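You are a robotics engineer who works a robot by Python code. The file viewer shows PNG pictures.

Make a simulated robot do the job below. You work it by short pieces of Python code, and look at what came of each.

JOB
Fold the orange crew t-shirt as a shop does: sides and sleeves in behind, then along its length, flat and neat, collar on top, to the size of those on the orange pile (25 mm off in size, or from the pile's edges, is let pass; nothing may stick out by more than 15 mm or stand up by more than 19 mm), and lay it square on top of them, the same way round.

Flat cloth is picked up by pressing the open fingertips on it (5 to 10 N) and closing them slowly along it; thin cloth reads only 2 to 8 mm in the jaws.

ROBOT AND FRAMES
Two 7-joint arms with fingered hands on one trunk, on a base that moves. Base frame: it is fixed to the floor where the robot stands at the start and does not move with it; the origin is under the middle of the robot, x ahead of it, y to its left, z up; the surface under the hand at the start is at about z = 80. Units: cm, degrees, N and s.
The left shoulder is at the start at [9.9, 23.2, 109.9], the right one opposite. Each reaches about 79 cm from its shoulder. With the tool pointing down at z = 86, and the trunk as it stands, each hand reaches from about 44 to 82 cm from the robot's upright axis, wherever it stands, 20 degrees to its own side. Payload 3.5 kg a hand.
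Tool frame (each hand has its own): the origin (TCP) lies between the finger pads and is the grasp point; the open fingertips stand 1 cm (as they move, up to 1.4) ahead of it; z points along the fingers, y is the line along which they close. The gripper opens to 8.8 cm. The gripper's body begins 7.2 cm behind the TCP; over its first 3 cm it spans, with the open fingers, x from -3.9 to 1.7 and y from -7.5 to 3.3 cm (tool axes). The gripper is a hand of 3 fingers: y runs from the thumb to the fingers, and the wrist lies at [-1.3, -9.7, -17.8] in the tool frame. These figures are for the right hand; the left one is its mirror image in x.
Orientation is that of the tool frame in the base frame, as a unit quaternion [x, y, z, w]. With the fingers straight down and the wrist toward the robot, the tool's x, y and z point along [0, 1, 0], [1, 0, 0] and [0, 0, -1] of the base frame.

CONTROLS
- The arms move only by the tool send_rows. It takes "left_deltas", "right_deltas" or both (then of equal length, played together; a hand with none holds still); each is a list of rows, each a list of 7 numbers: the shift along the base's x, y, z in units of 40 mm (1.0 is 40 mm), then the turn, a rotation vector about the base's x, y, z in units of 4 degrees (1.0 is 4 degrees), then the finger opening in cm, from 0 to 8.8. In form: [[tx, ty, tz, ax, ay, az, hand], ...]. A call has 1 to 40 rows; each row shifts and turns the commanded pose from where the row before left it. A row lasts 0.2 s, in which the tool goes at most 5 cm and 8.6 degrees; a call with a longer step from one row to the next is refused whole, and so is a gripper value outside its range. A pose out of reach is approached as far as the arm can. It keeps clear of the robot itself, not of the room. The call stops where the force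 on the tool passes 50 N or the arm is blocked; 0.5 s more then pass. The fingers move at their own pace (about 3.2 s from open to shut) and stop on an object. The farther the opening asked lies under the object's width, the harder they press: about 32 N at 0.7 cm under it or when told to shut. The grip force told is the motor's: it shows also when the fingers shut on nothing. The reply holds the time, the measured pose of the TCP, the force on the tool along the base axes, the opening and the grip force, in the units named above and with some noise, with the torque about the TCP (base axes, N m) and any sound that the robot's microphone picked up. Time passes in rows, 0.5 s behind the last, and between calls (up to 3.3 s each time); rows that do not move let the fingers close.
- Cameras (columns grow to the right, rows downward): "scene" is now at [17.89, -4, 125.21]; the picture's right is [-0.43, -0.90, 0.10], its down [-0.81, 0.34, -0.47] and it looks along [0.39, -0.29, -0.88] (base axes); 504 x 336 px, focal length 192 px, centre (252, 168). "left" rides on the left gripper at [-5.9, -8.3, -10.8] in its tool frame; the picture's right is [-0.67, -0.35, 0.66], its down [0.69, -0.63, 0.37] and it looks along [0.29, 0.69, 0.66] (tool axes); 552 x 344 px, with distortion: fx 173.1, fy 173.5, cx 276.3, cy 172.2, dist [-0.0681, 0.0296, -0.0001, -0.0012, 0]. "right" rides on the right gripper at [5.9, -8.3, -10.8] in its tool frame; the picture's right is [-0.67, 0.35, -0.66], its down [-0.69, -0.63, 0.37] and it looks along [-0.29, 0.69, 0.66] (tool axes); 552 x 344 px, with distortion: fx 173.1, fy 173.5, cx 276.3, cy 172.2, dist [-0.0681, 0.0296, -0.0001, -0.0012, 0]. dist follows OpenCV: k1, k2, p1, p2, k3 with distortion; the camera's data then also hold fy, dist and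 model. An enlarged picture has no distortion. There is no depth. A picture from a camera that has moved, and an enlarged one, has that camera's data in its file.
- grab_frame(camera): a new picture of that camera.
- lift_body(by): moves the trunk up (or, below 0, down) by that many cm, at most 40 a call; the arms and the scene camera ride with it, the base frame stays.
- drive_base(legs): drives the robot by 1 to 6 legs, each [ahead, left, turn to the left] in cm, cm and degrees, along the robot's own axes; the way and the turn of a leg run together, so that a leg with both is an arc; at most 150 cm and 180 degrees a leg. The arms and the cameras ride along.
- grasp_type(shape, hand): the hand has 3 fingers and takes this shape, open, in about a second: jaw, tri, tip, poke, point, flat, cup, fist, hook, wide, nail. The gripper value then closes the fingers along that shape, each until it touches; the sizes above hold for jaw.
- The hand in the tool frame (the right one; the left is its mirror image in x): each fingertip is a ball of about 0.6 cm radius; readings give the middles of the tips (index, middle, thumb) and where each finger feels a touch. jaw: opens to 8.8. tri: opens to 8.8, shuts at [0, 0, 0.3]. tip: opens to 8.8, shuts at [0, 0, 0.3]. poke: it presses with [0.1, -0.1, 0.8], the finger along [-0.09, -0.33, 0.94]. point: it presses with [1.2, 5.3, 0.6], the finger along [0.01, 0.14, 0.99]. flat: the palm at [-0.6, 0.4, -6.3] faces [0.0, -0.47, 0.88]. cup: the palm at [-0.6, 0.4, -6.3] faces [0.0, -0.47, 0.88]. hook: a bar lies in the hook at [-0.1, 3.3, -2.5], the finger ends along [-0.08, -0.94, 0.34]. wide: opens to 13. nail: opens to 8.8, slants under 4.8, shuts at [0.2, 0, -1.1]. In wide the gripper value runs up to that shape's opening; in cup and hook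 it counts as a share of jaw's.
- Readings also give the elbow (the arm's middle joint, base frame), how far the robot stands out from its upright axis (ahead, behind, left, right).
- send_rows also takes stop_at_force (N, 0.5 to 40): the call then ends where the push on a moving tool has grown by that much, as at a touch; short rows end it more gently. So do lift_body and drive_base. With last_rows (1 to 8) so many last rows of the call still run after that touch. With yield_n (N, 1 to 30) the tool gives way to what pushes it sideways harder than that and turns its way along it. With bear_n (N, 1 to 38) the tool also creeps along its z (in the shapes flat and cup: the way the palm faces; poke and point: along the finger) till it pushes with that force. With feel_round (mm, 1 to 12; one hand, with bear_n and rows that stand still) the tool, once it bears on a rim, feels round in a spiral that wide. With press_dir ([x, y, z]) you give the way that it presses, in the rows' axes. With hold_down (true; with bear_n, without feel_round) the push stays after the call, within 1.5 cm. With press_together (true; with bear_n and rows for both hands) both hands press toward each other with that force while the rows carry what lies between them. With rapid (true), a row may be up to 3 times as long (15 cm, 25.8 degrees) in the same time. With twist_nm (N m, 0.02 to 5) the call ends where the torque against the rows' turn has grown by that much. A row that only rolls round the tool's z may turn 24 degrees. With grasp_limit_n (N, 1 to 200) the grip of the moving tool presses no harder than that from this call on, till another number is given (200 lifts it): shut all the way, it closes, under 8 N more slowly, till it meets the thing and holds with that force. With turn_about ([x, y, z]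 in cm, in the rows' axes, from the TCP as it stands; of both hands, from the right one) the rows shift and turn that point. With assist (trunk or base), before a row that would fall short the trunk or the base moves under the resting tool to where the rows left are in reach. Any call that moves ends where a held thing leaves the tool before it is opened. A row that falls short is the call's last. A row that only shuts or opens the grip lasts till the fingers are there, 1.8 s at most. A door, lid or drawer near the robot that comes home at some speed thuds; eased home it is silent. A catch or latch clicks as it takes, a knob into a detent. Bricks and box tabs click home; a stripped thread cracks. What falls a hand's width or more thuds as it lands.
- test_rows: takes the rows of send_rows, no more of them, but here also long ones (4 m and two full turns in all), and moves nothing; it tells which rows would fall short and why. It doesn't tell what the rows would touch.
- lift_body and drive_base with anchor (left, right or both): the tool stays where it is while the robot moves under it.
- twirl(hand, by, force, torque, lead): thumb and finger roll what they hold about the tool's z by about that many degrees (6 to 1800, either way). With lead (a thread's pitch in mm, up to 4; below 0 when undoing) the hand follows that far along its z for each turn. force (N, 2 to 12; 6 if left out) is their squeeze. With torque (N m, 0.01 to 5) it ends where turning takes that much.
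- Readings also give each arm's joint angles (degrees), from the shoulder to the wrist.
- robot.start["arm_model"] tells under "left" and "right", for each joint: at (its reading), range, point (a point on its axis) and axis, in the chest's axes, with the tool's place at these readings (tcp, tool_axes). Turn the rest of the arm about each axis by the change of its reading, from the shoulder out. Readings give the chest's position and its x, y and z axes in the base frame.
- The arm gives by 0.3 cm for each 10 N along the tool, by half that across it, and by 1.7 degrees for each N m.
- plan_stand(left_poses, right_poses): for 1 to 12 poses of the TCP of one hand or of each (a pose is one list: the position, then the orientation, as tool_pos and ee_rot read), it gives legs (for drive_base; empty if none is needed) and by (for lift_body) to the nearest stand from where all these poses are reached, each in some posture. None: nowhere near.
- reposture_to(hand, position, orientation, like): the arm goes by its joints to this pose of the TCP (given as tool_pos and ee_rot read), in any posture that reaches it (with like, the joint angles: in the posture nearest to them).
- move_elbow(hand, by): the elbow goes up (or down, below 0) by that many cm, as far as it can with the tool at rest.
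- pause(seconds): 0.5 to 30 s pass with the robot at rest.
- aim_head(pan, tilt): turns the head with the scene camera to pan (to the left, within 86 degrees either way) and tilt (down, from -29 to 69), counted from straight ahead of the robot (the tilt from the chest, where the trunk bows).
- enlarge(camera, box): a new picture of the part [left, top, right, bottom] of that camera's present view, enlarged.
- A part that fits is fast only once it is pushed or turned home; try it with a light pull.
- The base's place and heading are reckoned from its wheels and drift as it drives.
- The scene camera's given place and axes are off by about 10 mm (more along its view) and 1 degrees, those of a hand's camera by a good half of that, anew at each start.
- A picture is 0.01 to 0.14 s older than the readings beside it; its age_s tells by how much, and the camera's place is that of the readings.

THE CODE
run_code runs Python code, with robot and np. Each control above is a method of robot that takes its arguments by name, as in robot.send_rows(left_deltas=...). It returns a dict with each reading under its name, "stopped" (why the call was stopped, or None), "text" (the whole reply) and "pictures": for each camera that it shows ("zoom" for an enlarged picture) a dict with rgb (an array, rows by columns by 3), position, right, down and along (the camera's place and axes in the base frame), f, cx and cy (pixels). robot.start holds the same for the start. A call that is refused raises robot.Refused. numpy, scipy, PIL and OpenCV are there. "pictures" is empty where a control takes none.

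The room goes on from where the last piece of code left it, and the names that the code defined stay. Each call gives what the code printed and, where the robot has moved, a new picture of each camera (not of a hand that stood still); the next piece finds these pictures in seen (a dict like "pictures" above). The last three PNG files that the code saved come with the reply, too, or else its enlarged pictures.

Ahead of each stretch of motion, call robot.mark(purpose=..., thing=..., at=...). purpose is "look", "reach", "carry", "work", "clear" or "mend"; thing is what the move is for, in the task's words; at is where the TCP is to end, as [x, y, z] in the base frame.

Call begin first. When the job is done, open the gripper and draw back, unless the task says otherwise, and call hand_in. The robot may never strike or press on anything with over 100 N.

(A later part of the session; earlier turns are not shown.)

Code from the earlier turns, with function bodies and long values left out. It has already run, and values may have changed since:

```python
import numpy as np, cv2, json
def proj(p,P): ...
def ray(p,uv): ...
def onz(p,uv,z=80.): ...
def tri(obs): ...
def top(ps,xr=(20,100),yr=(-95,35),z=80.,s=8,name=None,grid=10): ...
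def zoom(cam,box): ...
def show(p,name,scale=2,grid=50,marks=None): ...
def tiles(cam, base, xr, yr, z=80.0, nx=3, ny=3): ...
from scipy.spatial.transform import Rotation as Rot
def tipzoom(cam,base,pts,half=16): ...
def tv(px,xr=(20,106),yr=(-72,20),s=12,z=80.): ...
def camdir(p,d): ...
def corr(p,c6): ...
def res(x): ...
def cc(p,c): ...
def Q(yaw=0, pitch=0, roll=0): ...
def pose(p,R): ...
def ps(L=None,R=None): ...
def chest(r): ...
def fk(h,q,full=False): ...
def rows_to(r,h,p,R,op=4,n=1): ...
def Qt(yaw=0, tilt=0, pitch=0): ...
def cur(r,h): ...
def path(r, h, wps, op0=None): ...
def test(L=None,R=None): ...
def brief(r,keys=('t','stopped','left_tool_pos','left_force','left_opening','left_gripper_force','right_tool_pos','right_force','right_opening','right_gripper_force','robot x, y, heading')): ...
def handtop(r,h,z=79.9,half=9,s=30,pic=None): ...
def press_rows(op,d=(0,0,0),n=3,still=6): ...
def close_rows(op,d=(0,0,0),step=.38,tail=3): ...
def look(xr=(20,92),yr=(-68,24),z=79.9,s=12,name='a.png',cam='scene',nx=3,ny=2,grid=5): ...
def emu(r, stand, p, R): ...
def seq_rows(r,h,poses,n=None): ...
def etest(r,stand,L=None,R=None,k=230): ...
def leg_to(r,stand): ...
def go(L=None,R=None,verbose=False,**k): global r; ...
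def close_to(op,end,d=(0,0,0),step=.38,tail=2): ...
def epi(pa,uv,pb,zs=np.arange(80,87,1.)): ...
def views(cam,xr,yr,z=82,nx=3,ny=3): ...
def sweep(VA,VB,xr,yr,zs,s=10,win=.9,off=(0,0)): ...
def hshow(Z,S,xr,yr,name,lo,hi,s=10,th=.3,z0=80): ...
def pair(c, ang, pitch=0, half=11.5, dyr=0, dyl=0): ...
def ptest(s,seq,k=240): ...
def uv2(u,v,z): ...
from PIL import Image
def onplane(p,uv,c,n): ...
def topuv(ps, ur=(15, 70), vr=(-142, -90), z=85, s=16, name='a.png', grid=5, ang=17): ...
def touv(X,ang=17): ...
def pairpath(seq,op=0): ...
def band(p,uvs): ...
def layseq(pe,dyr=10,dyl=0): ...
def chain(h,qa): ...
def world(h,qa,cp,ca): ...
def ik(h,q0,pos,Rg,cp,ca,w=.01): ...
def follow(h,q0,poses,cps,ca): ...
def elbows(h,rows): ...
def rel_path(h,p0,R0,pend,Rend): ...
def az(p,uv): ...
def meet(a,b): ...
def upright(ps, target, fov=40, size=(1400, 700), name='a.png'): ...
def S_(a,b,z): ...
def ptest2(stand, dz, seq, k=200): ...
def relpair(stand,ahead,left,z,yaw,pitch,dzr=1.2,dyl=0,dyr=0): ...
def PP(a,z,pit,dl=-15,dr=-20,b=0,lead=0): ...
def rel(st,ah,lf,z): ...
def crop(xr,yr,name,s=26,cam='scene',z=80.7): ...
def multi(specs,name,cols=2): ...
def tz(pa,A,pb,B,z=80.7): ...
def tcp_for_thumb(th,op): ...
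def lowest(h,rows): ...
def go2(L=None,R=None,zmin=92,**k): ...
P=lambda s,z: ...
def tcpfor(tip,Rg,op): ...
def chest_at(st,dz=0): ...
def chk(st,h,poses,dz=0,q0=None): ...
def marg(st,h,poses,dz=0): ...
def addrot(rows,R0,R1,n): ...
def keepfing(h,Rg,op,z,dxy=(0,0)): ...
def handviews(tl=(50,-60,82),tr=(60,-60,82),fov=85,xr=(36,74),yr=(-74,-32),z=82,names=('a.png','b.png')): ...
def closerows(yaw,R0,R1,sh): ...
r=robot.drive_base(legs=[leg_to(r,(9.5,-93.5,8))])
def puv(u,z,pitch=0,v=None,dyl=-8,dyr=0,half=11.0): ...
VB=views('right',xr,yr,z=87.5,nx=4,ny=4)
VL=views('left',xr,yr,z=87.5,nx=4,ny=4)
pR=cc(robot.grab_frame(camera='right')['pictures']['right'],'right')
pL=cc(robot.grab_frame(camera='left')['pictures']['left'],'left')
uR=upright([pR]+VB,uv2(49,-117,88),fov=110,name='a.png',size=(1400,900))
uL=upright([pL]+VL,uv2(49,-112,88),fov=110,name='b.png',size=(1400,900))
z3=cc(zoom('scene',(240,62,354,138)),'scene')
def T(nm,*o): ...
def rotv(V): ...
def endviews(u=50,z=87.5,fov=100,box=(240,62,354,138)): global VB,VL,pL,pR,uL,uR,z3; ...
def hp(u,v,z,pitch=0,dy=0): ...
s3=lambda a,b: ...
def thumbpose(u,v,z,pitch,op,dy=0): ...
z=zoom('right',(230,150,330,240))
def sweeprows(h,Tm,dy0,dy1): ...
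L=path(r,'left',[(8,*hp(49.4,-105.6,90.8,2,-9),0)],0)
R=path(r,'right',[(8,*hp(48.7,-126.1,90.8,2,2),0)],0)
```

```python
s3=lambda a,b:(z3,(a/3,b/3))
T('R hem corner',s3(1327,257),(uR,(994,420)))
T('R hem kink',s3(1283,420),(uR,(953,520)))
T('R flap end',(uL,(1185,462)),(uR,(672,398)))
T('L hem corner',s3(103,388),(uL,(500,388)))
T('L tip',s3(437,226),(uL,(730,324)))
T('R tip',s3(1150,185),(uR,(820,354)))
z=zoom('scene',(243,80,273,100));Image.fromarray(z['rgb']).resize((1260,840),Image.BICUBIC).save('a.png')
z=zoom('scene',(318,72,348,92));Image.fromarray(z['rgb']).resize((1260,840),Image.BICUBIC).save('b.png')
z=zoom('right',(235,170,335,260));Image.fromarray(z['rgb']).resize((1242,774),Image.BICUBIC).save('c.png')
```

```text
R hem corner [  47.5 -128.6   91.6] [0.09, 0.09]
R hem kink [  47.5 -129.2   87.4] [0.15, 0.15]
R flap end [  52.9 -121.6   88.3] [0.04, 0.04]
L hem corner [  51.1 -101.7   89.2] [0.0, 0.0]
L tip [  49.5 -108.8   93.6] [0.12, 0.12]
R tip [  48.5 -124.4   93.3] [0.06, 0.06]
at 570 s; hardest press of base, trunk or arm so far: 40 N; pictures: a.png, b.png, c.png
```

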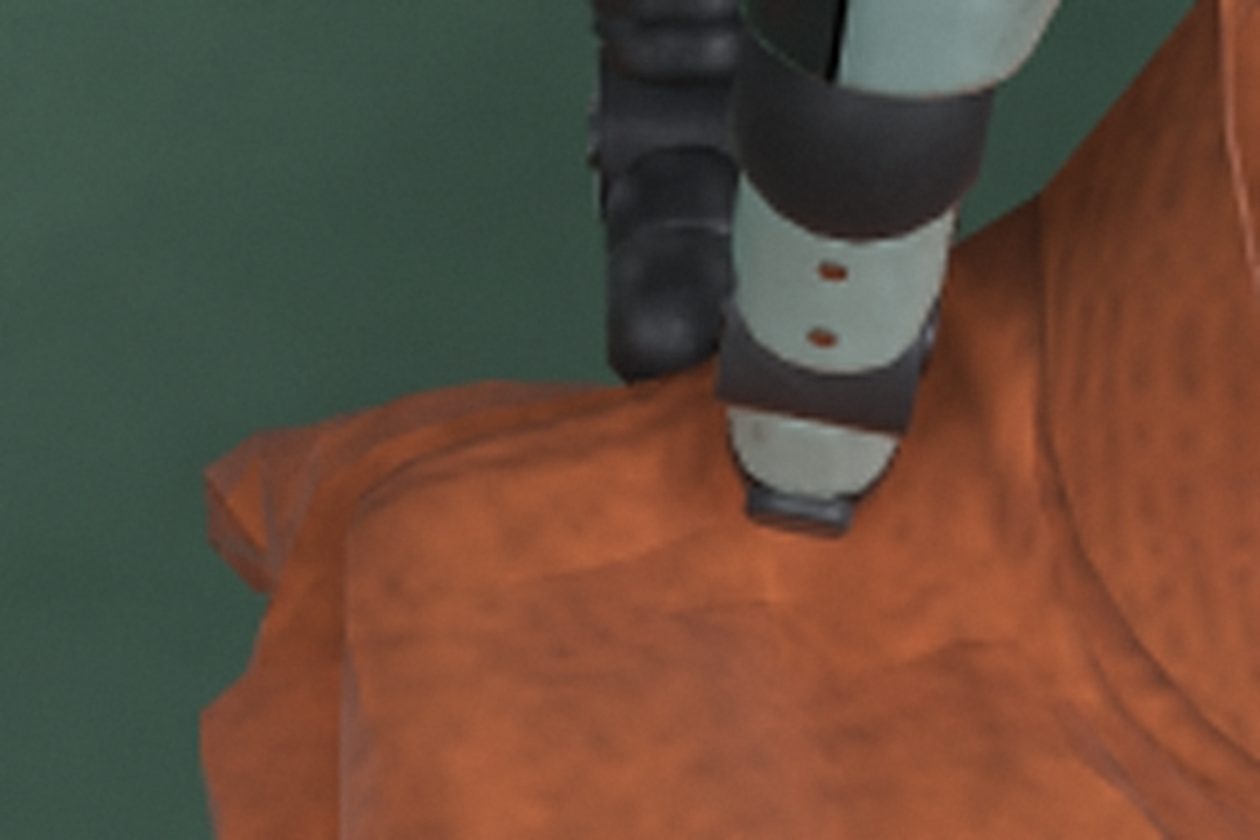

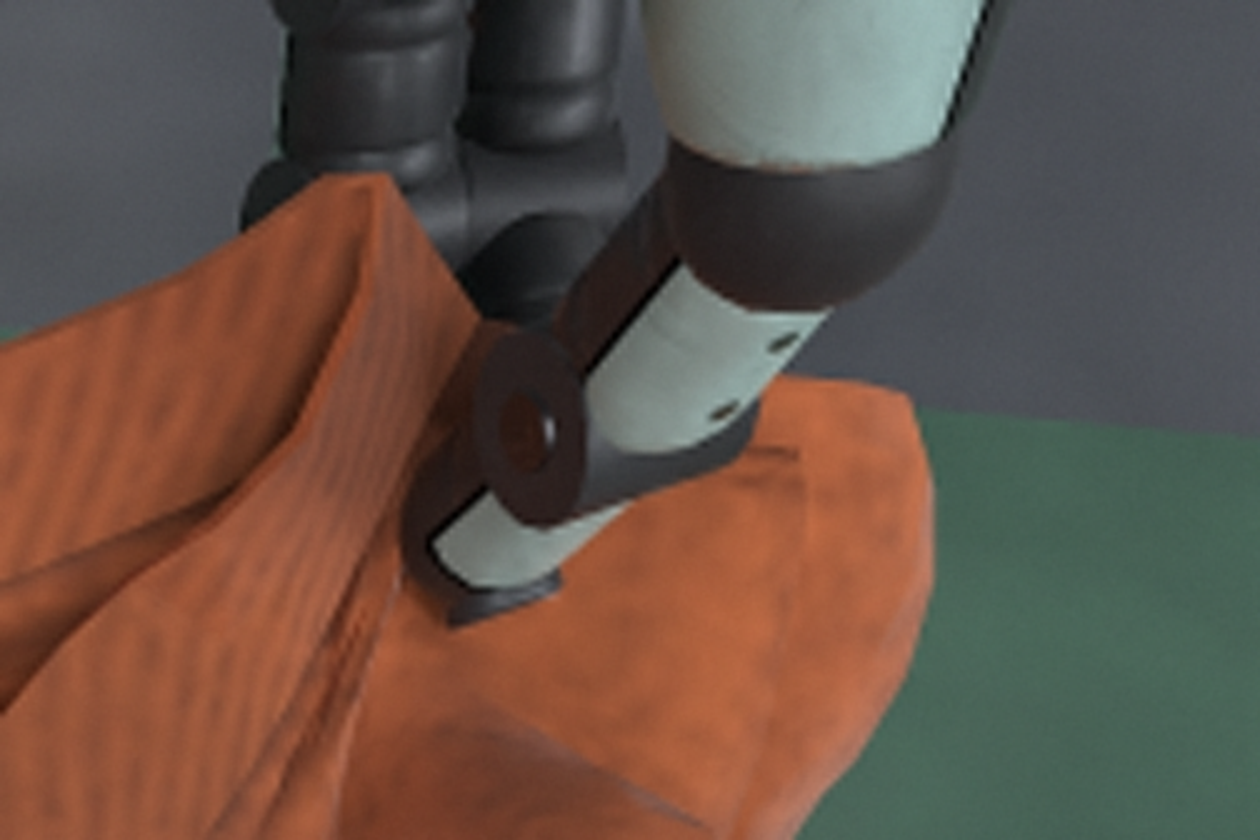

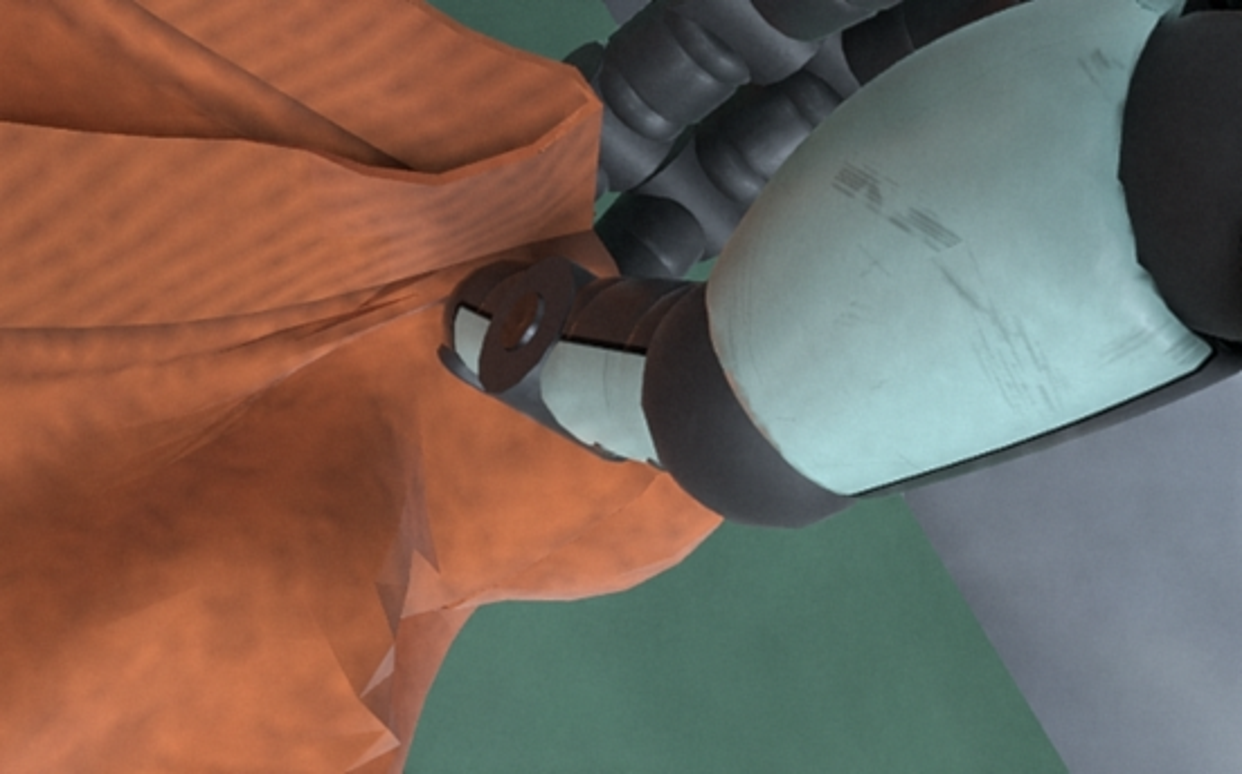

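```python
def thumbpose(u,v,z,pitch,op,dy=0):
    Rg=Q(17+dy,pitch);tz=np.interp(op,[0.4,2,3.8,6,8.8],[.05,.2,.28,.25,.1]);ty=np.interp(op,[0.4,1.2,3.8,8.8],[.6,1.1,2.52,5.0])
    return np.array(uv2(u,v,z))-Rg.apply([0,-ty,tz]),Rg
def tp(row,u,v,z,pitch,op,dy=0): return (row,*thumbpose(u,v,z,pitch,op,dy),op)
robot.mark(purpose='mend',thing='collar of the orange t-shirt',at=uv2(50.5,-124.8,88.3))
L=path(r,'left',[tp(5,48.8,-105.6,87.7,2,0.9,-9),tp(14,48.8,-105.6,87.6,0,4.8,-9),tp(17,48.8,-106.3,89.3,10,4.8,-11),tp(20,48.8,-107.5,89.0,17,4.6,-14),tp(24,48.8,-107.6,87.2,18,4.6,-14)],0.9)
R=path(r,'right',[tp(5,48.1,-126.1,87.7,2,0.9,2),tp(14,48.1,-126.1,87.6,0,4.8,2),tp(17,48.1,-125.8,89.3,10,4.8,3),tp(20,48.2,-125.3,89.0,17,4.6,6),tp(24,48.2,-125.2,87.2,18,4.6,6)],0.9)
for rows in(L,R):
    for i in range(5): rows[i][6]=0.0
def camgap(L,R):
    out=[];st={h:cur(r,h) for h in('left','right')}
    for a,b in zip(L,R):
        c=[]
        for h,w,sx in(('left',a,-1),('right',b,1)):
            p,Rg=st[h];p=p+4*np.array(w[:3]);Rg=Rot.from_rotvec(np.radians(4*np.array(w[3:6])))*Rg;st[h]=(p,Rg);c.append(p+Rg.apply([5.9*sx,-8.3,-10.8]))
        out.append(np.linalg.norm(c[0]-c[1]))
    print('cams',np.round(out[0],1),np.round(min(out),1))
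camgap(L,R);test(L,R)
```

```text
cams 10.3 9.0
every row is in reach
left fingertips at the last pose, as now bent (base frame): [[81.9, -88.9, 88.4], [81.7, -87.5, 88.4], [80.6, -88.5, 88.1]]
right fingertips at the last pose, as now bent (base frame): [[85.9, -103.7, 88.3], [86.5, -105.1, 88.3], [84.7, -104.7, 88.0]]
at 570 s; hardest press of base, trunk or arm so far: 40 N; pictures: scene
```

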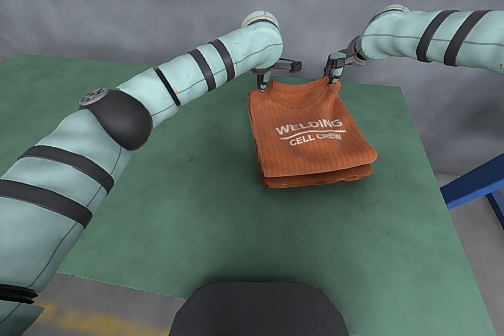

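```python
go2(L,R)
for h in('left','right'):
    p,Rg=cur(r,h);print(h,[touv(p+Rg.apply(t)).round(1) for t in r[h+'_fingertips']])
endviews(z=88,fov=80)
```

```text
t: 574.8 | stopped: None | left_tool_pos: [80.71, -88.47, 88.4] | left_force: [1.5, 0.5, 0.9] | left_opening: 4.48 | left_gripper_force: 0.1 | right_tool_pos: [85.11, -104.6, 88.44] | right_force: [0.9, -1.9, 3.4] | right_opening: 4.48 | right_gripper_force: 0.0 | robot x, y, heading: [9.24, -93.57, 7.4]
elbows [45.9, -66.9, 103.4] [49.9, -127.6, 112.4]
left [array([  53.9, -109.4,   89. ]), array([  54.3, -107.9,   88.9]), array([  48.8, -107.5,   87.3])]
right [array([  53.7, -124. ,   89. ]), array([  53.7, -125.5,   89. ]), array([  48.1, -125.2,   87.4])]
at 575 s; hardest press of base, trunk or arm so far: 40 N; pictures: scene, right, left, a.png, b.png, c.png
```

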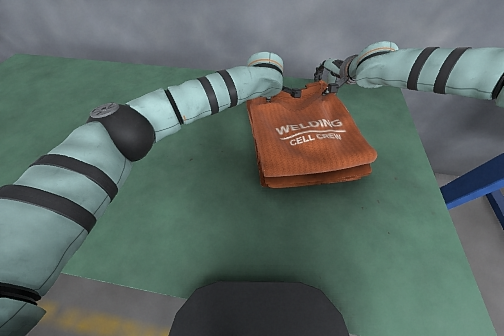

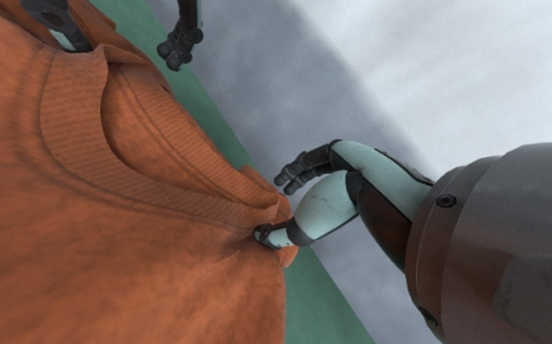

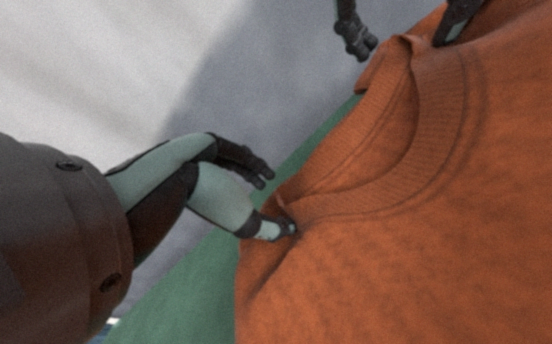

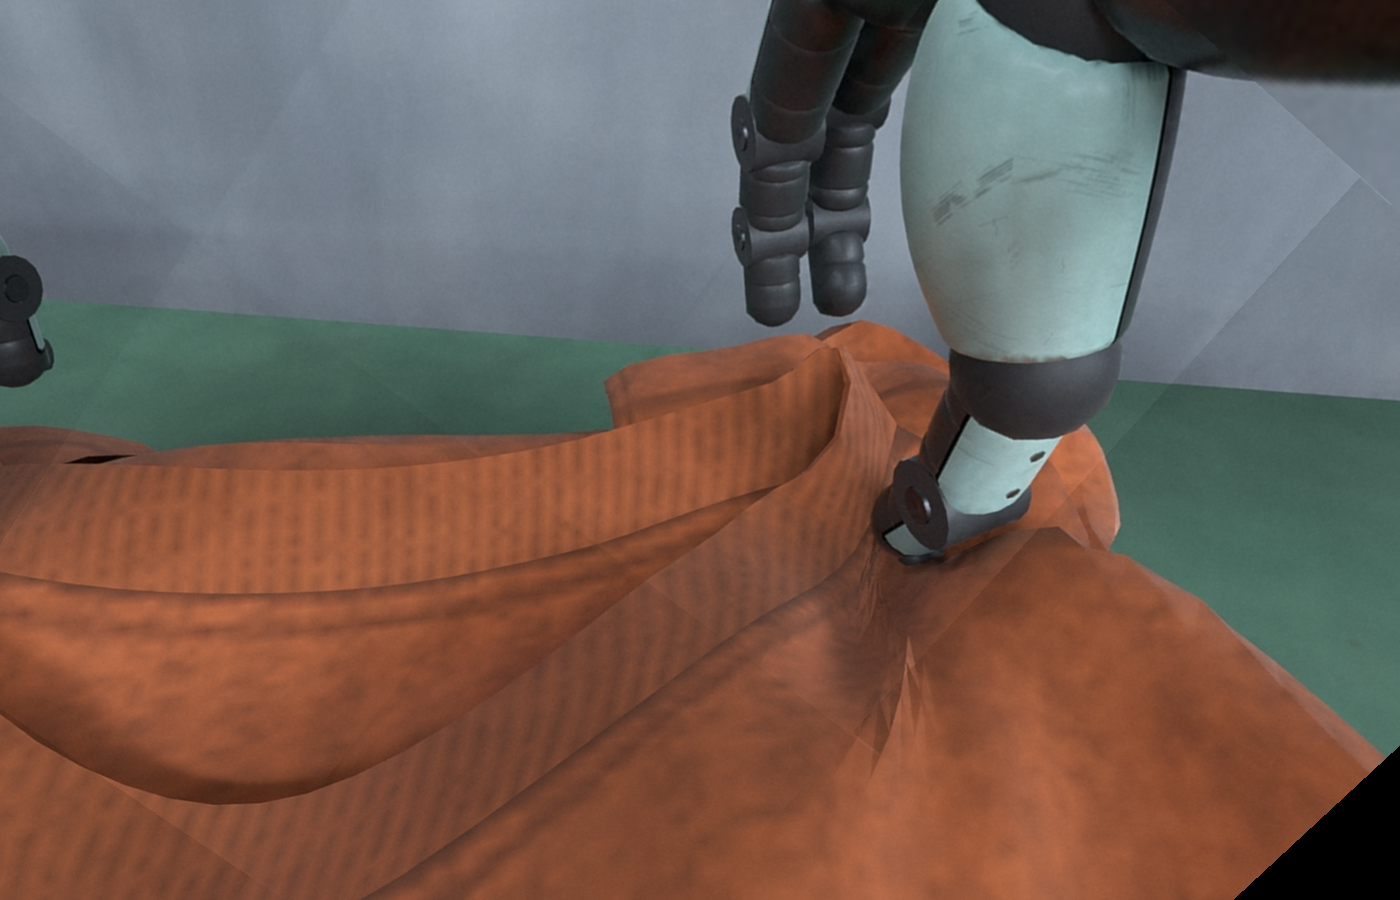

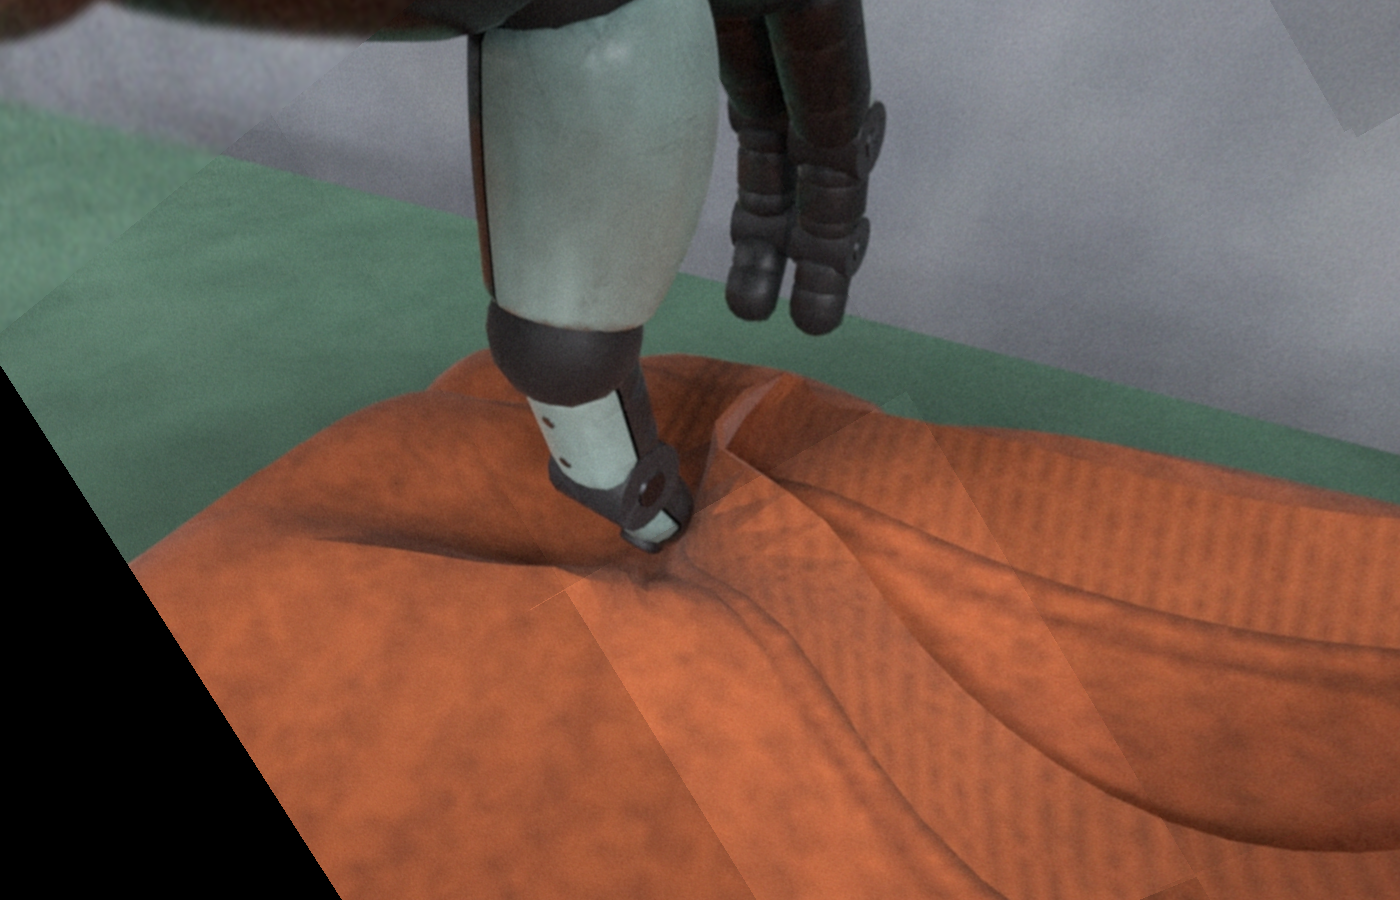

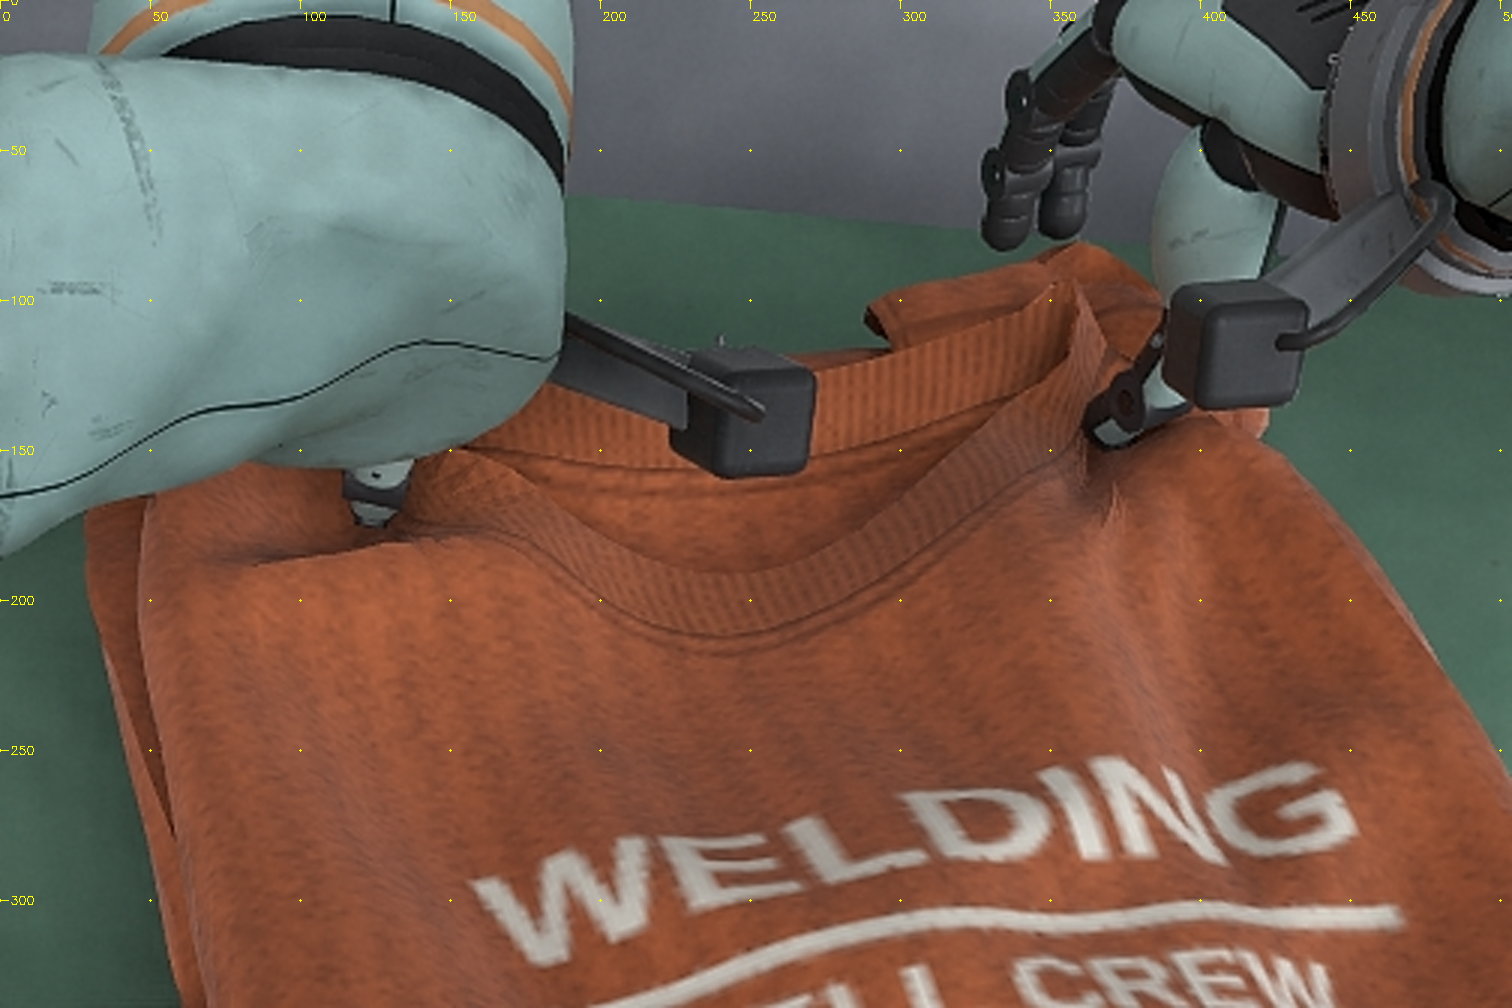

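```python
uR2=upright([pR]+VB,uv2(51.5,-110,88),fov=45,name='a.png',size=(1400,900));uL2=upright([pL]+VL,uv2(51.5,-123,88),fov=45,name='b.png',size=(1400,900))
s3=lambda a,b:(z3,(a/3,b/3))
T('R tip',s3(1070,281),(uR,(836,348)))
T('R rib kink',s3(1070,350),(uR,(836,436)))
T('R hem top',s3(1082,243),(uR,(862,321)))
T('R flap end',s3(872,303),(uR,(610,377)))
T('R hem2',s3(1040,260),(uR,(815,336)))
```

```text
R tip [  50.2 -124.4   89.7] [0.03, 0.03]
R rib kink [  48.3 -123.8   89.3] [0.03, 0.03]
R hem top [  52.6 -125.8   88.9] [0.06, 0.06]
R flap end [  52.3 -120.6   88.3] [0.03, 0.03]
R hem2 [  52.4 -124.7   88.8] [0.02, 0.02]
at 575 s; hardest press of base, trunk or arm so far: 40 N; pictures: a.png, b.png
```

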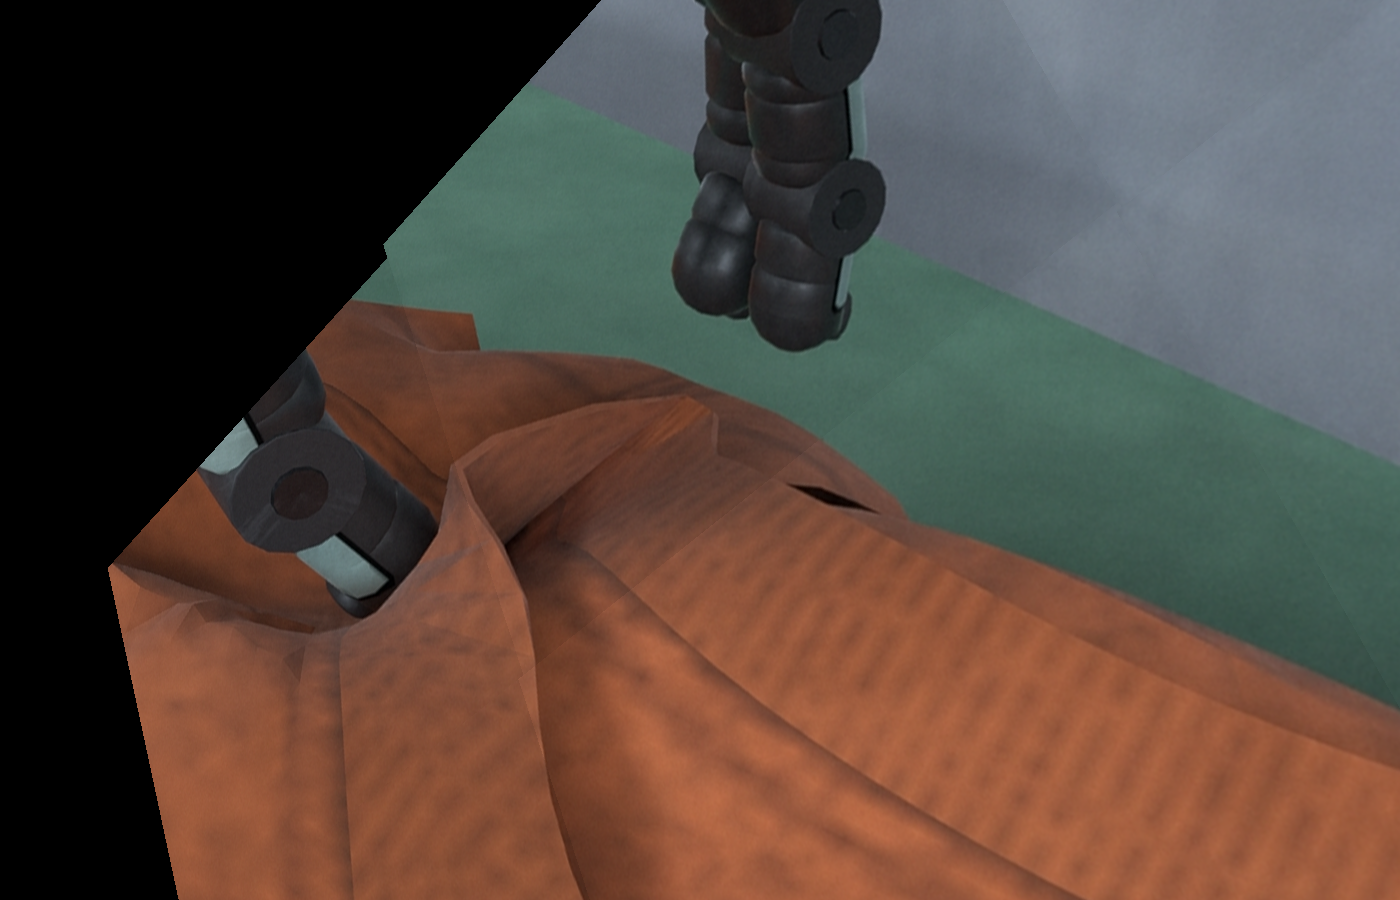

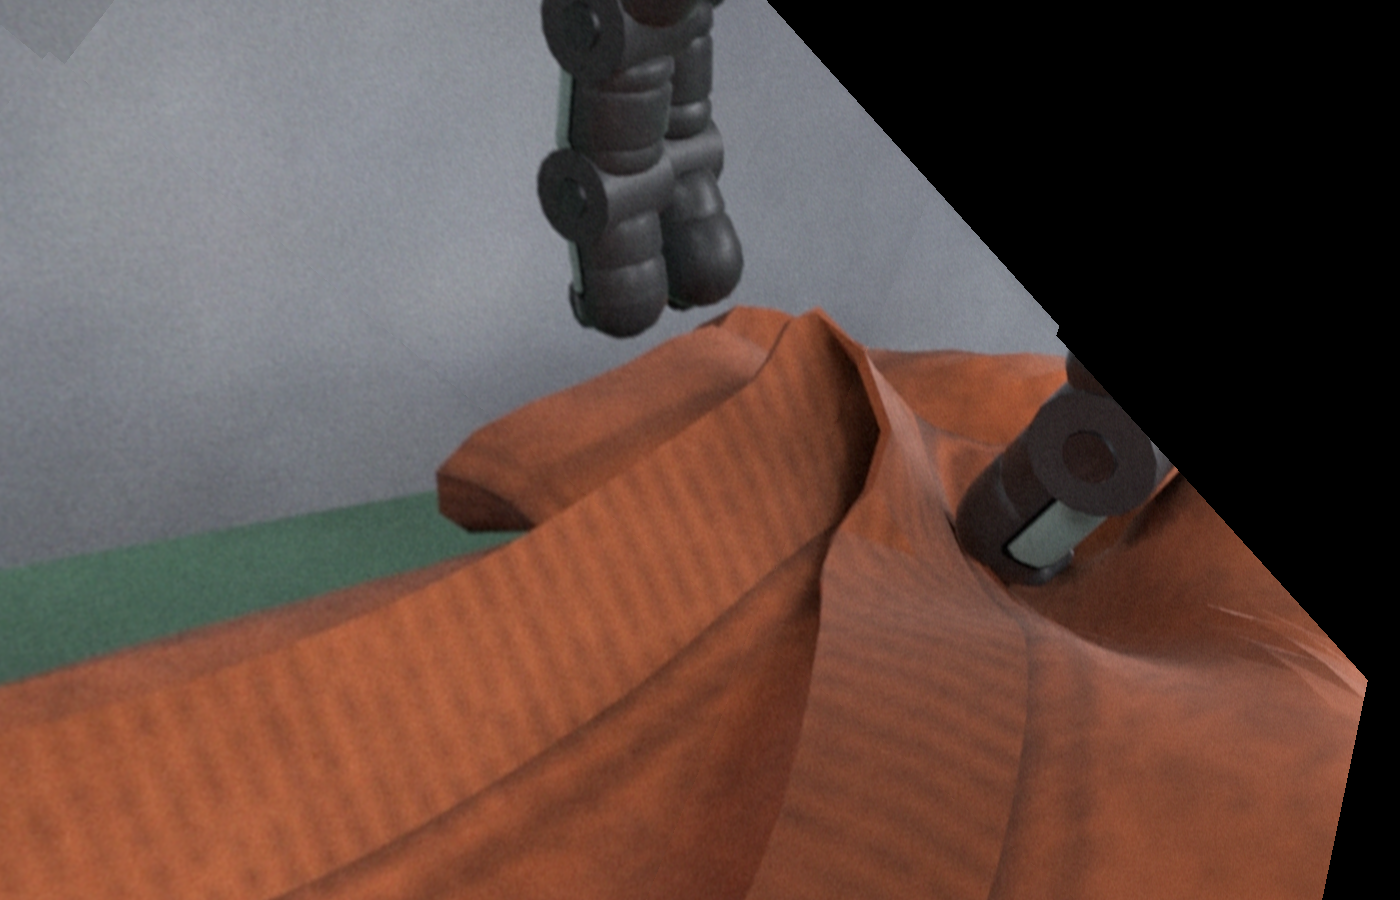

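```python
T('L tip',(uR2,(690,396)),(uL,(790,373)))
T('L rib kink',(uR2,(457,464)),(uL,(717,445)))
T('L back rib',(uR2,(716,452)),(uL,(805,395)))
T('L hem seam',(uR2,(660,367)),(uL,(735,359)))
T('L flap end',(uR2,(885,495)),(uL,(880,408)))
T('L neck inner corner',(uR2,(510,550)),(uL,(775,478)))
T('R neck inner corner',(uL2,(838,530)),(uR,(800,472)))
T('R seam base',(uL2,(925,425)),(uR,(897,428)))
```

```text
L tip [  52.6 -109.1   88.1] [0.13, 0.13]
L rib kink [  49.4 -108.4   88.4] [0.16, 0.16]
L back rib [  52.7 -109.4   87.5] [0.21, 0.21]
L hem seam [  53.6 -107.8   87.8] [0.11, 0.11]
L flap end [  54.2 -110.8   86.7] [0.13, 0.13]
L neck inner corner [  49.1 -109.4   87.9] [0.27, 0.27]
R neck inner corner [  50.2 -123.9   87.2] [0.0, 0.0]
R seam base [  50.5 -125.8   87.8] [0.05, 0.05]
at 575 s; hardest press of base, trunk or arm so far: 40 N; pictures: none, as the robot has not moved
```

```python
TL=(48.8,-107.55,87.25);TR=(48.15,-125.2,87.35)
L=path(r,'left',[tp(2,*TL,20,3.8,-22),tp(5,*TL,22,2.6,-35),tp(7,*TL,12,2.5,-35),tp(10,*TL,14,1.5,-35),tp(13,*TL,21,0.5,-35)],4.6)+[[0,0,0,0,0,0,0.0]]*3
R=path(r,'right',[tp(2,*TR,27,4.6,12),tp(5,*TR,28,3.5,15),tp(8,*TR,28,2.3,15),tp(13,*TR,27,0.5,15)],4.6)+[[0,0,0,0,0,0,0.0]]*3
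camgap(L,R);elbows('left',L);elbows('right',R)
go2(L,R,grasp_limit_n=12)
for h in('left','right'):
    p,Rg=cur(r,h);print(h,[touv(p+Rg.apply(t)).round(1) for t in r[h+'_fingertips']])
endviews(z=88,fov=80)
```

```text
cams 10.5 10.5
left lowest elbow [ 45.  -61.7 102.6] lowest wrist [ 64.4 -82.8 100.7]
right lowest elbow [  48.  -131.7  108.3] lowest wrist [  69.7 -115.3   99.1]
t: 579.0 | stopped: None | left_tool_pos: [78.72, -88.68, 87.51] | left_force: [-0.1, -0.4, 0.0] | left_opening: 0.51 | left_gripper_force: 11.8 | right_tool_pos: [83.15, -105.31, 87.62] | right_force: [0.4, 0.5, 2.9] | right_opening: 0.7 | right_gripper_force: 11.8 | robot x, y, heading: [9.24, -93.57, 7.4]
elbows [44.9, -61.3, 103.2] [47.7, -132.0, 108.5]
left [array([  49.8, -108.8,   87.5]), array([  50.3, -107.3,   87.6]), array([  49.2, -107.9,   87.5])]
right [array([  49.3, -124.2,   87.6]), array([  49.6, -125.8,   87.8]), array([  48.3, -125. ,   87.5])]
at 579 s; hardest press of base, trunk or arm so far: 40 N; pictures: scene, right, left, a.png, b.png, c.png
```

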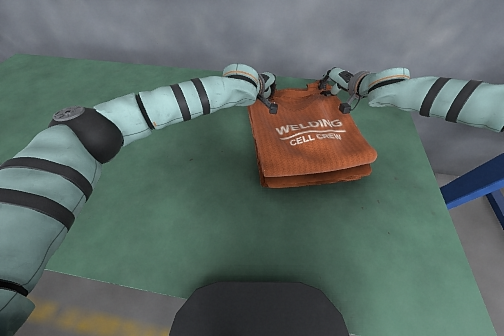

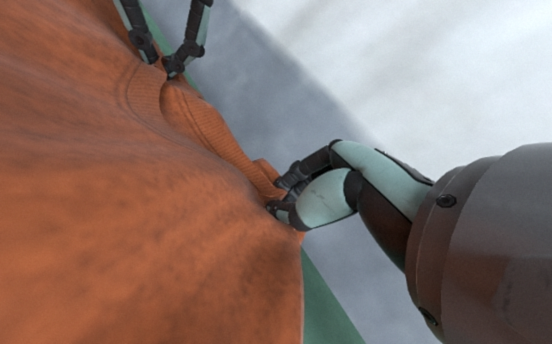

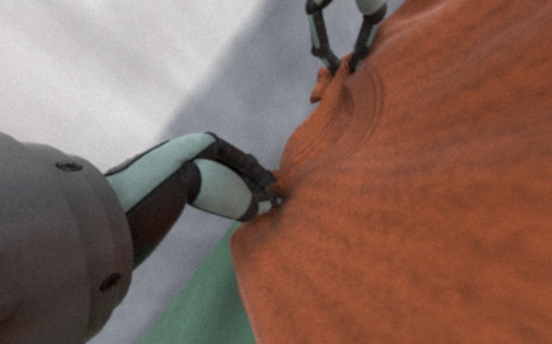

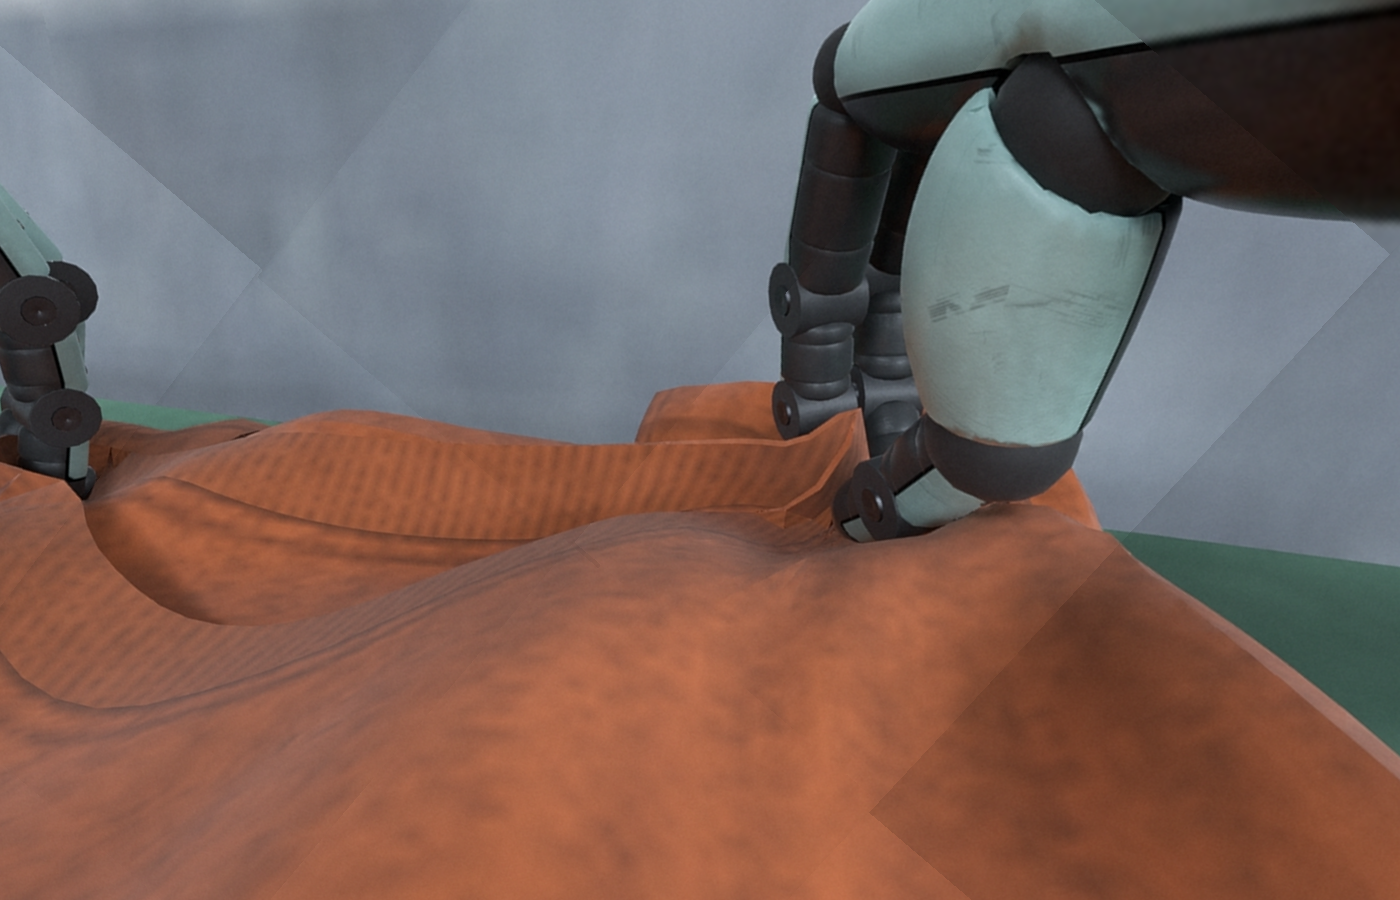

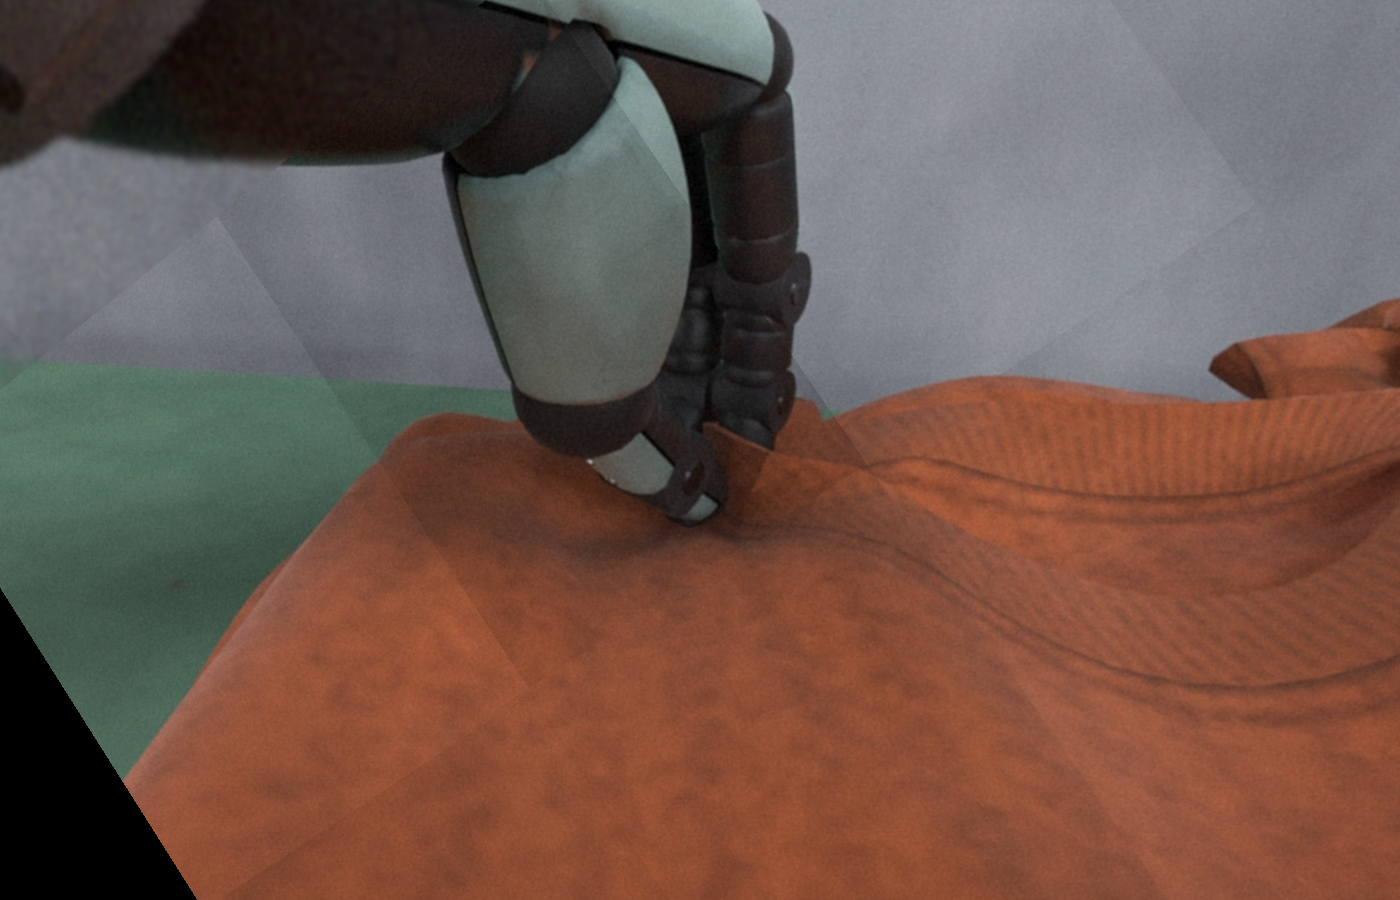

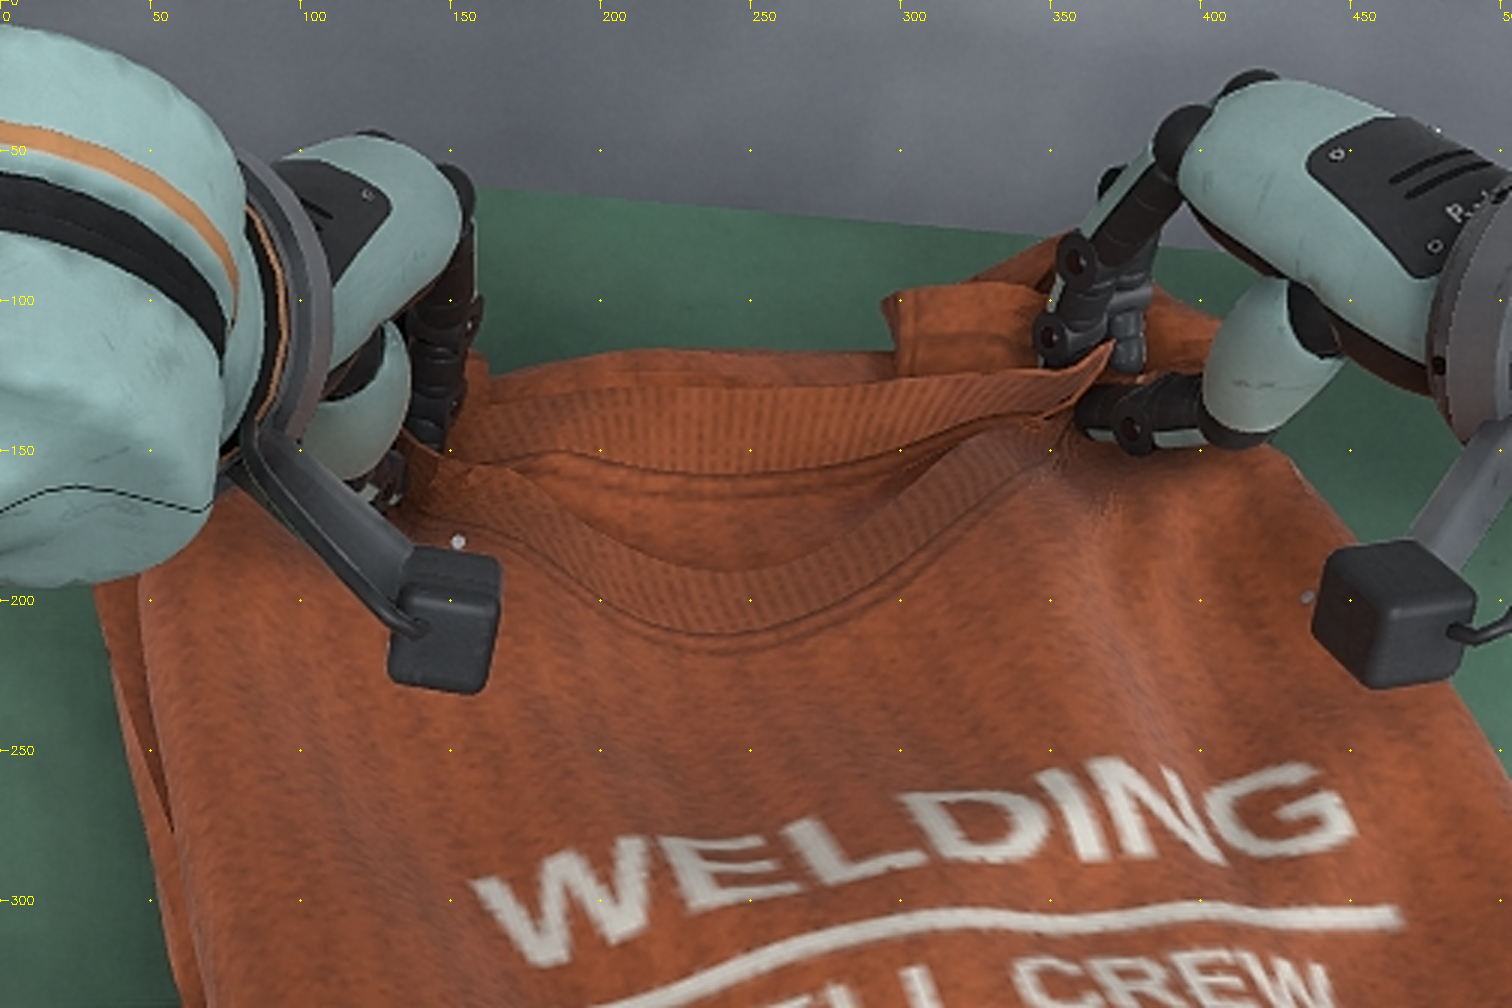

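```python
robot.mark(purpose='work',thing='collar half of the orange t-shirt',at=uv2(55,-125,90))
L=path(r,'left',[(8,*hp(49.8,-107.9,91.3,7,-28),0)],0);R=path(r,'right',[(8,*hp(49.4,-124.9,91.3,8,10),0)],0)
camgap(L,R);go2(L,R)
endviews(z=89,fov=100)
```

```text
cams 16.0 12.2
t: 581.1 | stopped: None | left_tool_pos: [79.17, -88.64, 91.27] | left_force: [0.6, 0.2, -2.4] | left_opening: 0.5 | left_gripper_force: 11.4 | right_tool_pos: [83.75, -105.07, 91.29] | right_force: [0.4, -2.3, -1.0] | right_opening: 0.62 | right_gripper_force: 11.9 | robot x, y, heading: [9.24, -93.57, 7.4]
elbows [46.4, -65.4, 108.0] [49.7, -124.9, 118.2]
at 581 s; hardest press of base, trunk or arm so far: 40 N; pictures: scene, right, left, a.png, b.png, c.png
```

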